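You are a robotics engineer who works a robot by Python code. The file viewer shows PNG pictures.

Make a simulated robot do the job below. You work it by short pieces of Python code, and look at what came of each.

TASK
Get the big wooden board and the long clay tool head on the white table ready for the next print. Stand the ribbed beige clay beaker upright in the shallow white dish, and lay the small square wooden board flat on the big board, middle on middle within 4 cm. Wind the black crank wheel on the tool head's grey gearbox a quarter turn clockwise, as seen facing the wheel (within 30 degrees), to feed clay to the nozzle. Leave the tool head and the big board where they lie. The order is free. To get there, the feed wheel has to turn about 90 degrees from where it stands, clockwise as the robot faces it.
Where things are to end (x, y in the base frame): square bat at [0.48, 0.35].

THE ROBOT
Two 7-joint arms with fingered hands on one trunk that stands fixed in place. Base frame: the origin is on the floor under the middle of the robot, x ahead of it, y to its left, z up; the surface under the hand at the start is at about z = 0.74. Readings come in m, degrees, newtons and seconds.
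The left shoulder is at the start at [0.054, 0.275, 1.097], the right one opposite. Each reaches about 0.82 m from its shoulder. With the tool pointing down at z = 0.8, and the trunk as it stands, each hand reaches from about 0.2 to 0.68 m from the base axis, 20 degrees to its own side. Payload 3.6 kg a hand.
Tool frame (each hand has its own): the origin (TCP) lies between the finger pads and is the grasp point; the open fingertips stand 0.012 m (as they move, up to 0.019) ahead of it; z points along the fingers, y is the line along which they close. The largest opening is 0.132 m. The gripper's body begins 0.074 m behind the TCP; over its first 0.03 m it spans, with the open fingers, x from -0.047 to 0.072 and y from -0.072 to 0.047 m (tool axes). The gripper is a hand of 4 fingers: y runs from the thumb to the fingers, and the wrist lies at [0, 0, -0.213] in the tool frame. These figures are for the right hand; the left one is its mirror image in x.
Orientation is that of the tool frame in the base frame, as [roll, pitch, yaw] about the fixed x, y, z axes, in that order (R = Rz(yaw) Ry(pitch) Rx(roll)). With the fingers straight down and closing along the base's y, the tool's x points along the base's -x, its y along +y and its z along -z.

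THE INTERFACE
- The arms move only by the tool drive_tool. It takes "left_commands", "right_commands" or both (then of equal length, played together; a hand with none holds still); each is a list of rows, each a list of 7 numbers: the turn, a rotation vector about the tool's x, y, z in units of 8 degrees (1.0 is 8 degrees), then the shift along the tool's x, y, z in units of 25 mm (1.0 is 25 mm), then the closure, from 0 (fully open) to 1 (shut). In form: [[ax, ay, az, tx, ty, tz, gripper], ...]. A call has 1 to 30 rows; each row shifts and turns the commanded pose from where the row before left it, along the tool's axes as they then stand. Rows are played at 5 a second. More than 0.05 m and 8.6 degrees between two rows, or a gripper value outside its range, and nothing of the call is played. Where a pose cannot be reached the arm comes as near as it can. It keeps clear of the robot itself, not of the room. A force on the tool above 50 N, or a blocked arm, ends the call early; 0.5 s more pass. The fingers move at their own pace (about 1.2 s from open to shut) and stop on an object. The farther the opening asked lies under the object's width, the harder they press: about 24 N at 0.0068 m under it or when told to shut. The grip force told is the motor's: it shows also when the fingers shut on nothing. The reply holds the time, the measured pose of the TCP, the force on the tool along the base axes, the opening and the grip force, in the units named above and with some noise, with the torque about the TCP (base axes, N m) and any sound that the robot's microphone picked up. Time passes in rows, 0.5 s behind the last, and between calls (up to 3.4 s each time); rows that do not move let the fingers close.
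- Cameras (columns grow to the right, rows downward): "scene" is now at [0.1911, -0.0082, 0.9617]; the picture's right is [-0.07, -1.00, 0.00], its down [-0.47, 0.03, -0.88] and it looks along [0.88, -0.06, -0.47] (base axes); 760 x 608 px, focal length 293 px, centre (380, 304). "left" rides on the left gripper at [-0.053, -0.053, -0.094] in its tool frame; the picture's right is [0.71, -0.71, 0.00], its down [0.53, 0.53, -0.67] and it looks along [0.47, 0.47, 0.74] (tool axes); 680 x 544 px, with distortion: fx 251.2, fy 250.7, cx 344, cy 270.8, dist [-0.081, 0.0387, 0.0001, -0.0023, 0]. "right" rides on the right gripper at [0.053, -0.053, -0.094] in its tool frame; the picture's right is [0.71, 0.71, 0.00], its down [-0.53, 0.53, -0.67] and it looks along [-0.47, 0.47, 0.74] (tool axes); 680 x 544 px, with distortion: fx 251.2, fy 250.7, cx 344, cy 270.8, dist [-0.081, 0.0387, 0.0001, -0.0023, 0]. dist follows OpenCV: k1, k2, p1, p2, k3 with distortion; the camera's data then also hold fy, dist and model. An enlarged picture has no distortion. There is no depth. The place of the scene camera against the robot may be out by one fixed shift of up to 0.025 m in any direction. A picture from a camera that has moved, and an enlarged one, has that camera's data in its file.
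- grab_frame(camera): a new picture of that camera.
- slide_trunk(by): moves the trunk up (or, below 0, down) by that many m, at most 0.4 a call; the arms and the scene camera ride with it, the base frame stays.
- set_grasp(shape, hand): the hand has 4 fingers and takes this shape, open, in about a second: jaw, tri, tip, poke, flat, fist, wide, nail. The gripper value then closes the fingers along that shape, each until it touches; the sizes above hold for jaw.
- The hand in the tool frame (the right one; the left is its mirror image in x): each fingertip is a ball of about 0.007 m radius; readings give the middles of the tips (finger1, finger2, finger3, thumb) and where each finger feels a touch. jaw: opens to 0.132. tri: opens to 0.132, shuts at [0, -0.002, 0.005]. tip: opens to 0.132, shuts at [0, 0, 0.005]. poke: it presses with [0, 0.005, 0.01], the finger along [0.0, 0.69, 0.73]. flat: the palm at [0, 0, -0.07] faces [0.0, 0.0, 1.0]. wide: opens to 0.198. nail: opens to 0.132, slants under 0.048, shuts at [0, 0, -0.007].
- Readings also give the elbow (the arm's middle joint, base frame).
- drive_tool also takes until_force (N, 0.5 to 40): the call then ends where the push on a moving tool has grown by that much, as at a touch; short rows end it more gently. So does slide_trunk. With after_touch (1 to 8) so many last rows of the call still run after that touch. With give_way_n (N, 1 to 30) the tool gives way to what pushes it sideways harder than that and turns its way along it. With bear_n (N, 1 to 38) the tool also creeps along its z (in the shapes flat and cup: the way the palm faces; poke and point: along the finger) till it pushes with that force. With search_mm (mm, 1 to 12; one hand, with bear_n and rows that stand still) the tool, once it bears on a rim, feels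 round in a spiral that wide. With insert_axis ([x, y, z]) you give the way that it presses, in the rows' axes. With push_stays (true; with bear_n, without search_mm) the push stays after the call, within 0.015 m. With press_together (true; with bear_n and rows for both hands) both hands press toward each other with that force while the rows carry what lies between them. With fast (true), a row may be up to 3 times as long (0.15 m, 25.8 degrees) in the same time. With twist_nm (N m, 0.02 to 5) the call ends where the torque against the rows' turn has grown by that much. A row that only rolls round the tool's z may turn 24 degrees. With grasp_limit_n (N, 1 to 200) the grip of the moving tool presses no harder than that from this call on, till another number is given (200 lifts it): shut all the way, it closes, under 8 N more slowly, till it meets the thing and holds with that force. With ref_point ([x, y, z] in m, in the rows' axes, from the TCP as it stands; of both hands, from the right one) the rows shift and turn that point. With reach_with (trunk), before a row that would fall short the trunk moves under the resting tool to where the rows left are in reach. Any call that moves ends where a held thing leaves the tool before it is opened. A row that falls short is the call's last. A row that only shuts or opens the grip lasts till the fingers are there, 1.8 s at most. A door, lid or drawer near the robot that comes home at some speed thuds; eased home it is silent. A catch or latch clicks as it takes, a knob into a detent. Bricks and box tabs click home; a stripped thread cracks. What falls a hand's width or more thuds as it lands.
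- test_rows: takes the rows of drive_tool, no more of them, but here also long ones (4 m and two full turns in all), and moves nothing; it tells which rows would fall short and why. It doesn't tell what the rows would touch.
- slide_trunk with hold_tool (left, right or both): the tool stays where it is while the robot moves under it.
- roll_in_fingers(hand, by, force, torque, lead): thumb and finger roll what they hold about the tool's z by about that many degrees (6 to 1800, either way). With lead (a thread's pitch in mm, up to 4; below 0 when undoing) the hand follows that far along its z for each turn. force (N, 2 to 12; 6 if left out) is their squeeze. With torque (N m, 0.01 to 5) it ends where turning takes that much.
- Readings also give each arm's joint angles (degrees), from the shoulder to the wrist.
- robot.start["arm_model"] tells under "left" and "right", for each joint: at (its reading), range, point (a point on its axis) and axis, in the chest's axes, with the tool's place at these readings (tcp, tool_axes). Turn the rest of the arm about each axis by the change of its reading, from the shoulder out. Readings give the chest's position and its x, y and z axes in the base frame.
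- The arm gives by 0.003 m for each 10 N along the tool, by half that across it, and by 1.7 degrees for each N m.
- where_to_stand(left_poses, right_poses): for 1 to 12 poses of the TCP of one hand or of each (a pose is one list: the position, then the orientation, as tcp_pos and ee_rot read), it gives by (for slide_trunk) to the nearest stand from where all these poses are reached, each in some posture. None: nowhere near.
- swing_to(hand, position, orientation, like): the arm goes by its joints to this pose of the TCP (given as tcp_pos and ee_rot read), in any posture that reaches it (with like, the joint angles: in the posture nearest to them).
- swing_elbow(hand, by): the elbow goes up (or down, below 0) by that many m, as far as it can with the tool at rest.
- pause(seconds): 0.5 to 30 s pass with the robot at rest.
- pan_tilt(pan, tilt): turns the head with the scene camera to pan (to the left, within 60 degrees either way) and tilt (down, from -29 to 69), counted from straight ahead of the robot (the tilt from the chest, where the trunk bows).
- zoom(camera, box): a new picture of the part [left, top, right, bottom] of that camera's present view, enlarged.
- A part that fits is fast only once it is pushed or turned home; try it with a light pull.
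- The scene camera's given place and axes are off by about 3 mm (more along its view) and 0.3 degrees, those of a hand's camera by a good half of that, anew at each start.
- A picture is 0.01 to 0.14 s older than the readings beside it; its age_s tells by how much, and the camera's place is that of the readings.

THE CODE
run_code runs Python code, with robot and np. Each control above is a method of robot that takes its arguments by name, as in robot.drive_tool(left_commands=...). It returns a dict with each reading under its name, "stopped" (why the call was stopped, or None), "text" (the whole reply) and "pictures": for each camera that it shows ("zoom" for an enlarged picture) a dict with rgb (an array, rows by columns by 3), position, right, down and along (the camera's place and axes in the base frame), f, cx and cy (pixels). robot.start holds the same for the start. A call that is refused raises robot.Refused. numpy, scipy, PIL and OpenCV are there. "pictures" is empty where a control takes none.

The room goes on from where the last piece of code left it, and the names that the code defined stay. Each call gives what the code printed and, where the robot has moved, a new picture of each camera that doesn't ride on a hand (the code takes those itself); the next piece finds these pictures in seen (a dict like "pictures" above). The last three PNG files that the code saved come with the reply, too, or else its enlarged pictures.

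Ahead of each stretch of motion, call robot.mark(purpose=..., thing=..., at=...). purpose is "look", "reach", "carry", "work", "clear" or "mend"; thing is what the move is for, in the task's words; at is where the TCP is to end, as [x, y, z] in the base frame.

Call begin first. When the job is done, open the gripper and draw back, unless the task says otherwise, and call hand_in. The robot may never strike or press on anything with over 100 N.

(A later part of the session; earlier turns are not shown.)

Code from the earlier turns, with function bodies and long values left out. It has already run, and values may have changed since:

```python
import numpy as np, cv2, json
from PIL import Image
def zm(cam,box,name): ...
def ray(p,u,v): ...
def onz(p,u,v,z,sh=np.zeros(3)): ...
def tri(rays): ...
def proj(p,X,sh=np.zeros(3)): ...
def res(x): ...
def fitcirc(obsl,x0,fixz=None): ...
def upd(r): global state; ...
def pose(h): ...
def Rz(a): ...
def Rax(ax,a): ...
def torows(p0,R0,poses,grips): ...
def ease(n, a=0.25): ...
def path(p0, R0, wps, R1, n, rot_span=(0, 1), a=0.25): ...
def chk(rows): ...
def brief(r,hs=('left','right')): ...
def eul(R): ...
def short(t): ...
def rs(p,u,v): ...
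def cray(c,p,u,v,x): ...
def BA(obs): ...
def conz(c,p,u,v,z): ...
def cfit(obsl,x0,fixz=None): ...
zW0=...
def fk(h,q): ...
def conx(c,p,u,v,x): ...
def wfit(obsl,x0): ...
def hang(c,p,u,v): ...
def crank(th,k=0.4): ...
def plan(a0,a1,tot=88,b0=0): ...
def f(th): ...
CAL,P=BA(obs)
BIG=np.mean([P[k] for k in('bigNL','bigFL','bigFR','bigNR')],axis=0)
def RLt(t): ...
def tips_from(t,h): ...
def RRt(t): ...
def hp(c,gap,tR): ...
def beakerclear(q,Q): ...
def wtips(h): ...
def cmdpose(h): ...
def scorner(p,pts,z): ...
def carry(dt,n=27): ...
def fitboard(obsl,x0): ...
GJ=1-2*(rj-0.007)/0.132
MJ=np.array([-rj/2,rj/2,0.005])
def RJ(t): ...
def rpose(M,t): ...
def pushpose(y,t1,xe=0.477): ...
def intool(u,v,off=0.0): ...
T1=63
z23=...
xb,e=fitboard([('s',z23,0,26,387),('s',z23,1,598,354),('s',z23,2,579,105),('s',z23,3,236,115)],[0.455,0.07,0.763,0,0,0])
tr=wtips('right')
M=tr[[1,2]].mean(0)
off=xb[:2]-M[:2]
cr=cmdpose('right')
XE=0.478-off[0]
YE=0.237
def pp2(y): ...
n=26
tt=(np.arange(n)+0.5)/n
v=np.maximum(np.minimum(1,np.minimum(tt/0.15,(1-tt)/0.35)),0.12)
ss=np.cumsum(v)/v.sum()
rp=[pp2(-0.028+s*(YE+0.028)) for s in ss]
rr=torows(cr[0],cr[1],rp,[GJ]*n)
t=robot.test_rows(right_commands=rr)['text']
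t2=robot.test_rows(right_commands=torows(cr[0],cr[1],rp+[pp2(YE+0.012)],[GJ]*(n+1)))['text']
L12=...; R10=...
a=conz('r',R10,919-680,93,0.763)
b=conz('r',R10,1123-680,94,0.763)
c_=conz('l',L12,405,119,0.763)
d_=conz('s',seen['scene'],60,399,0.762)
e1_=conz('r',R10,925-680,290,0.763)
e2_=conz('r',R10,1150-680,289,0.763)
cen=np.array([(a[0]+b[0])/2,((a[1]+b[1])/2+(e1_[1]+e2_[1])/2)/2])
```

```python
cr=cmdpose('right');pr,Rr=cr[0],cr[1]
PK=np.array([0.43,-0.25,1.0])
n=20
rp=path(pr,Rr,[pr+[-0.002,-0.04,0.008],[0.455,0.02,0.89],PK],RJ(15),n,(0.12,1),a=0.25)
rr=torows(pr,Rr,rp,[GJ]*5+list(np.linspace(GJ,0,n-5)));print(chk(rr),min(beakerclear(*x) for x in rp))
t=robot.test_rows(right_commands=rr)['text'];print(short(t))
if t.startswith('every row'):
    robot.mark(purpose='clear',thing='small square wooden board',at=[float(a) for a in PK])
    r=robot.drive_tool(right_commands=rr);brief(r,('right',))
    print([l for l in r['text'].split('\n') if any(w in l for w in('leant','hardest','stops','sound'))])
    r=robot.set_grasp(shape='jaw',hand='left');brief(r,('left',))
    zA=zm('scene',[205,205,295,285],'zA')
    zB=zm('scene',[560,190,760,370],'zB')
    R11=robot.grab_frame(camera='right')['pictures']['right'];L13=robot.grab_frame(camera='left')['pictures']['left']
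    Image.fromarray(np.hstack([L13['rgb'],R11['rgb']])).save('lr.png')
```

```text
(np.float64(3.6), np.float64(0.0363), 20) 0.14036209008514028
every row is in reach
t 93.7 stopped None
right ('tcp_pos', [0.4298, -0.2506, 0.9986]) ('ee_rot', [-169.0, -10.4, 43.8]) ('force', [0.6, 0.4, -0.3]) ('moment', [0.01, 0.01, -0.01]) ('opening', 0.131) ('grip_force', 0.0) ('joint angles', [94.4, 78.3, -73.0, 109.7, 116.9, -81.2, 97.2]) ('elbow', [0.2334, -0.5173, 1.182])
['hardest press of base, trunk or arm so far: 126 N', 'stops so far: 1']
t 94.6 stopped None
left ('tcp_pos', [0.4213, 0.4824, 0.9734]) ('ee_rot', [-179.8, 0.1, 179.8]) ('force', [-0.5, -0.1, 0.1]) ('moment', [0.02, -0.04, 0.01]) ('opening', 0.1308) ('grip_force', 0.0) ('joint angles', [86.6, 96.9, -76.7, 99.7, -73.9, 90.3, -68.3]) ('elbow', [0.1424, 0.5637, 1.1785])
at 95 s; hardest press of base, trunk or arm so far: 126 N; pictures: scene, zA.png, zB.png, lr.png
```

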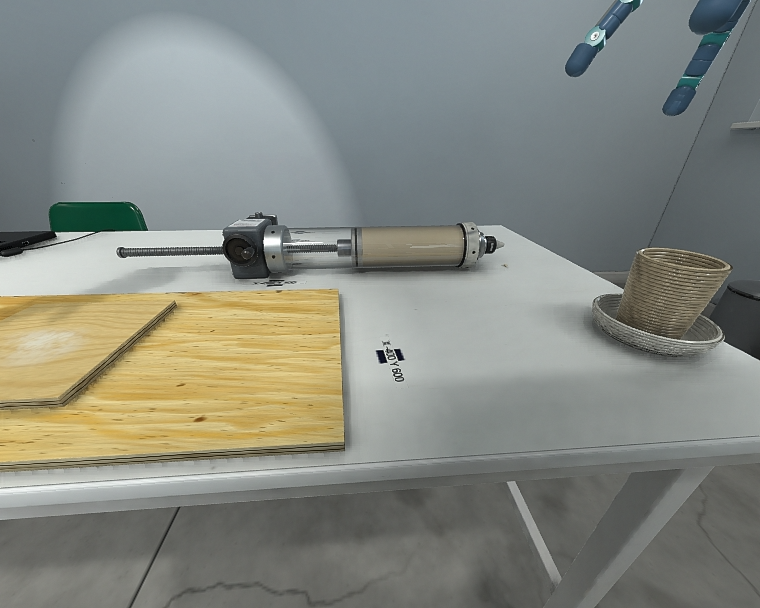

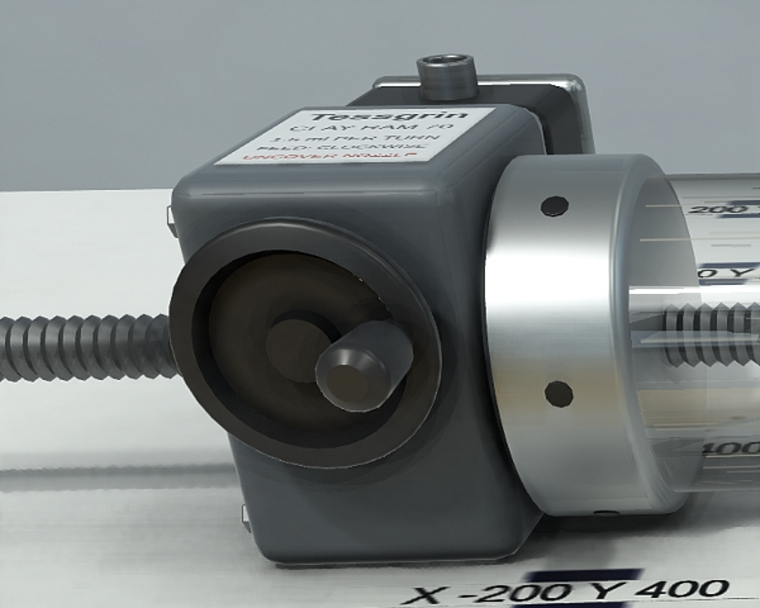

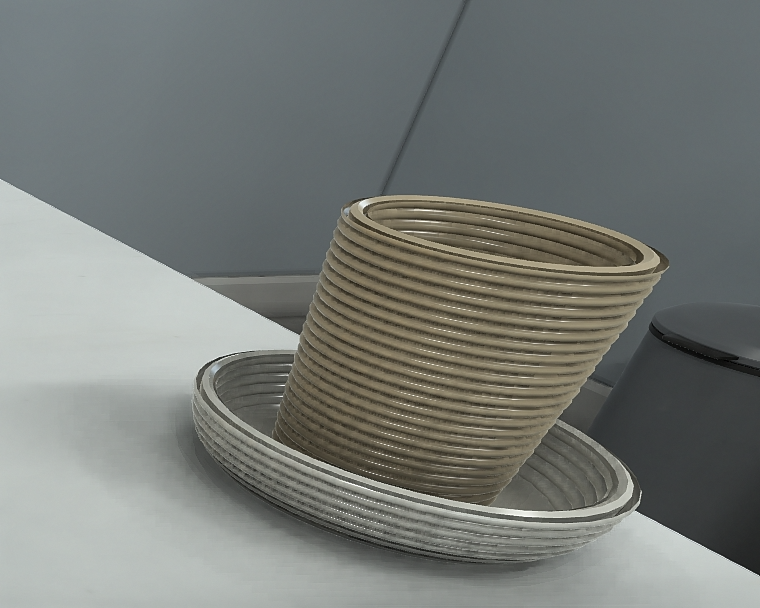

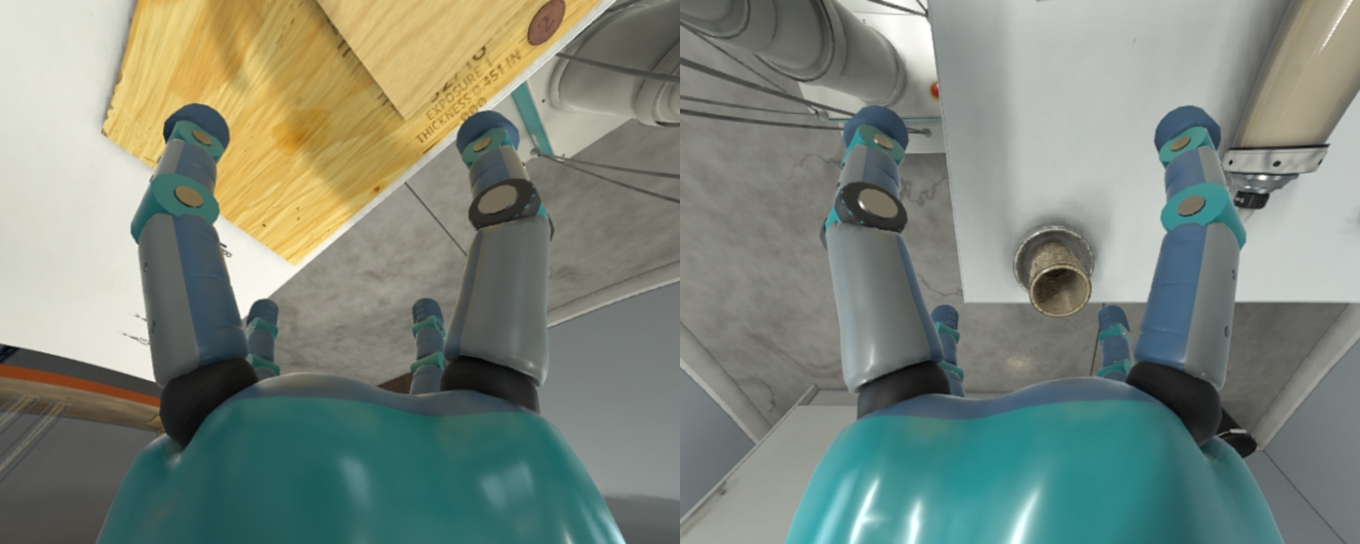

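```python
def rel(p,h,hub):
    d=conx('s',p,*h,0.6324)-conx('s',p,*hub,0.6623);return np.degrees(np.arctan2(-d[1],d[2])),conx('s',p,*hub,0.6623)
print('before',rel(zW0,(217,293),(295,345)),'after',rel(zA,(347,383),(301,351)))
print('beaker rim',cfit([('s',zB,[(355,212),(400,199),(500,206),(600,228),(655,257),(600,268),(500,258),(400,235)])],[0.47,-0.37,0.842,0.035],0.841))
S9=seen['scene']
print('small board right corners',conz('s',S9,61,400,0.762),conz('s',S9,175,301,0.762),'near left',conz('l',L13,405,119,0.763))
```

```text
before (np.float64(-1.0767016223973283), array([0.6623, 0.1822, 0.7994])) after (np.float64(83.12941573769422), array([0.6623, 0.1812, 0.7991]))
beaker rim (array([ 0.4676, -0.3667,  0.841 ,  0.0349]), 0.0017)
small board right corners [0.381  0.2382 0.762 ] [0.5611 0.2411 0.762 ] near left [0.3862 0.4226 0.763 ]
at 95 s; hardest press of base, trunk or arm so far: 126 N; pictures: none, as the robot has not moved
```

Request:
hand_in()

```text
Handed in.
```

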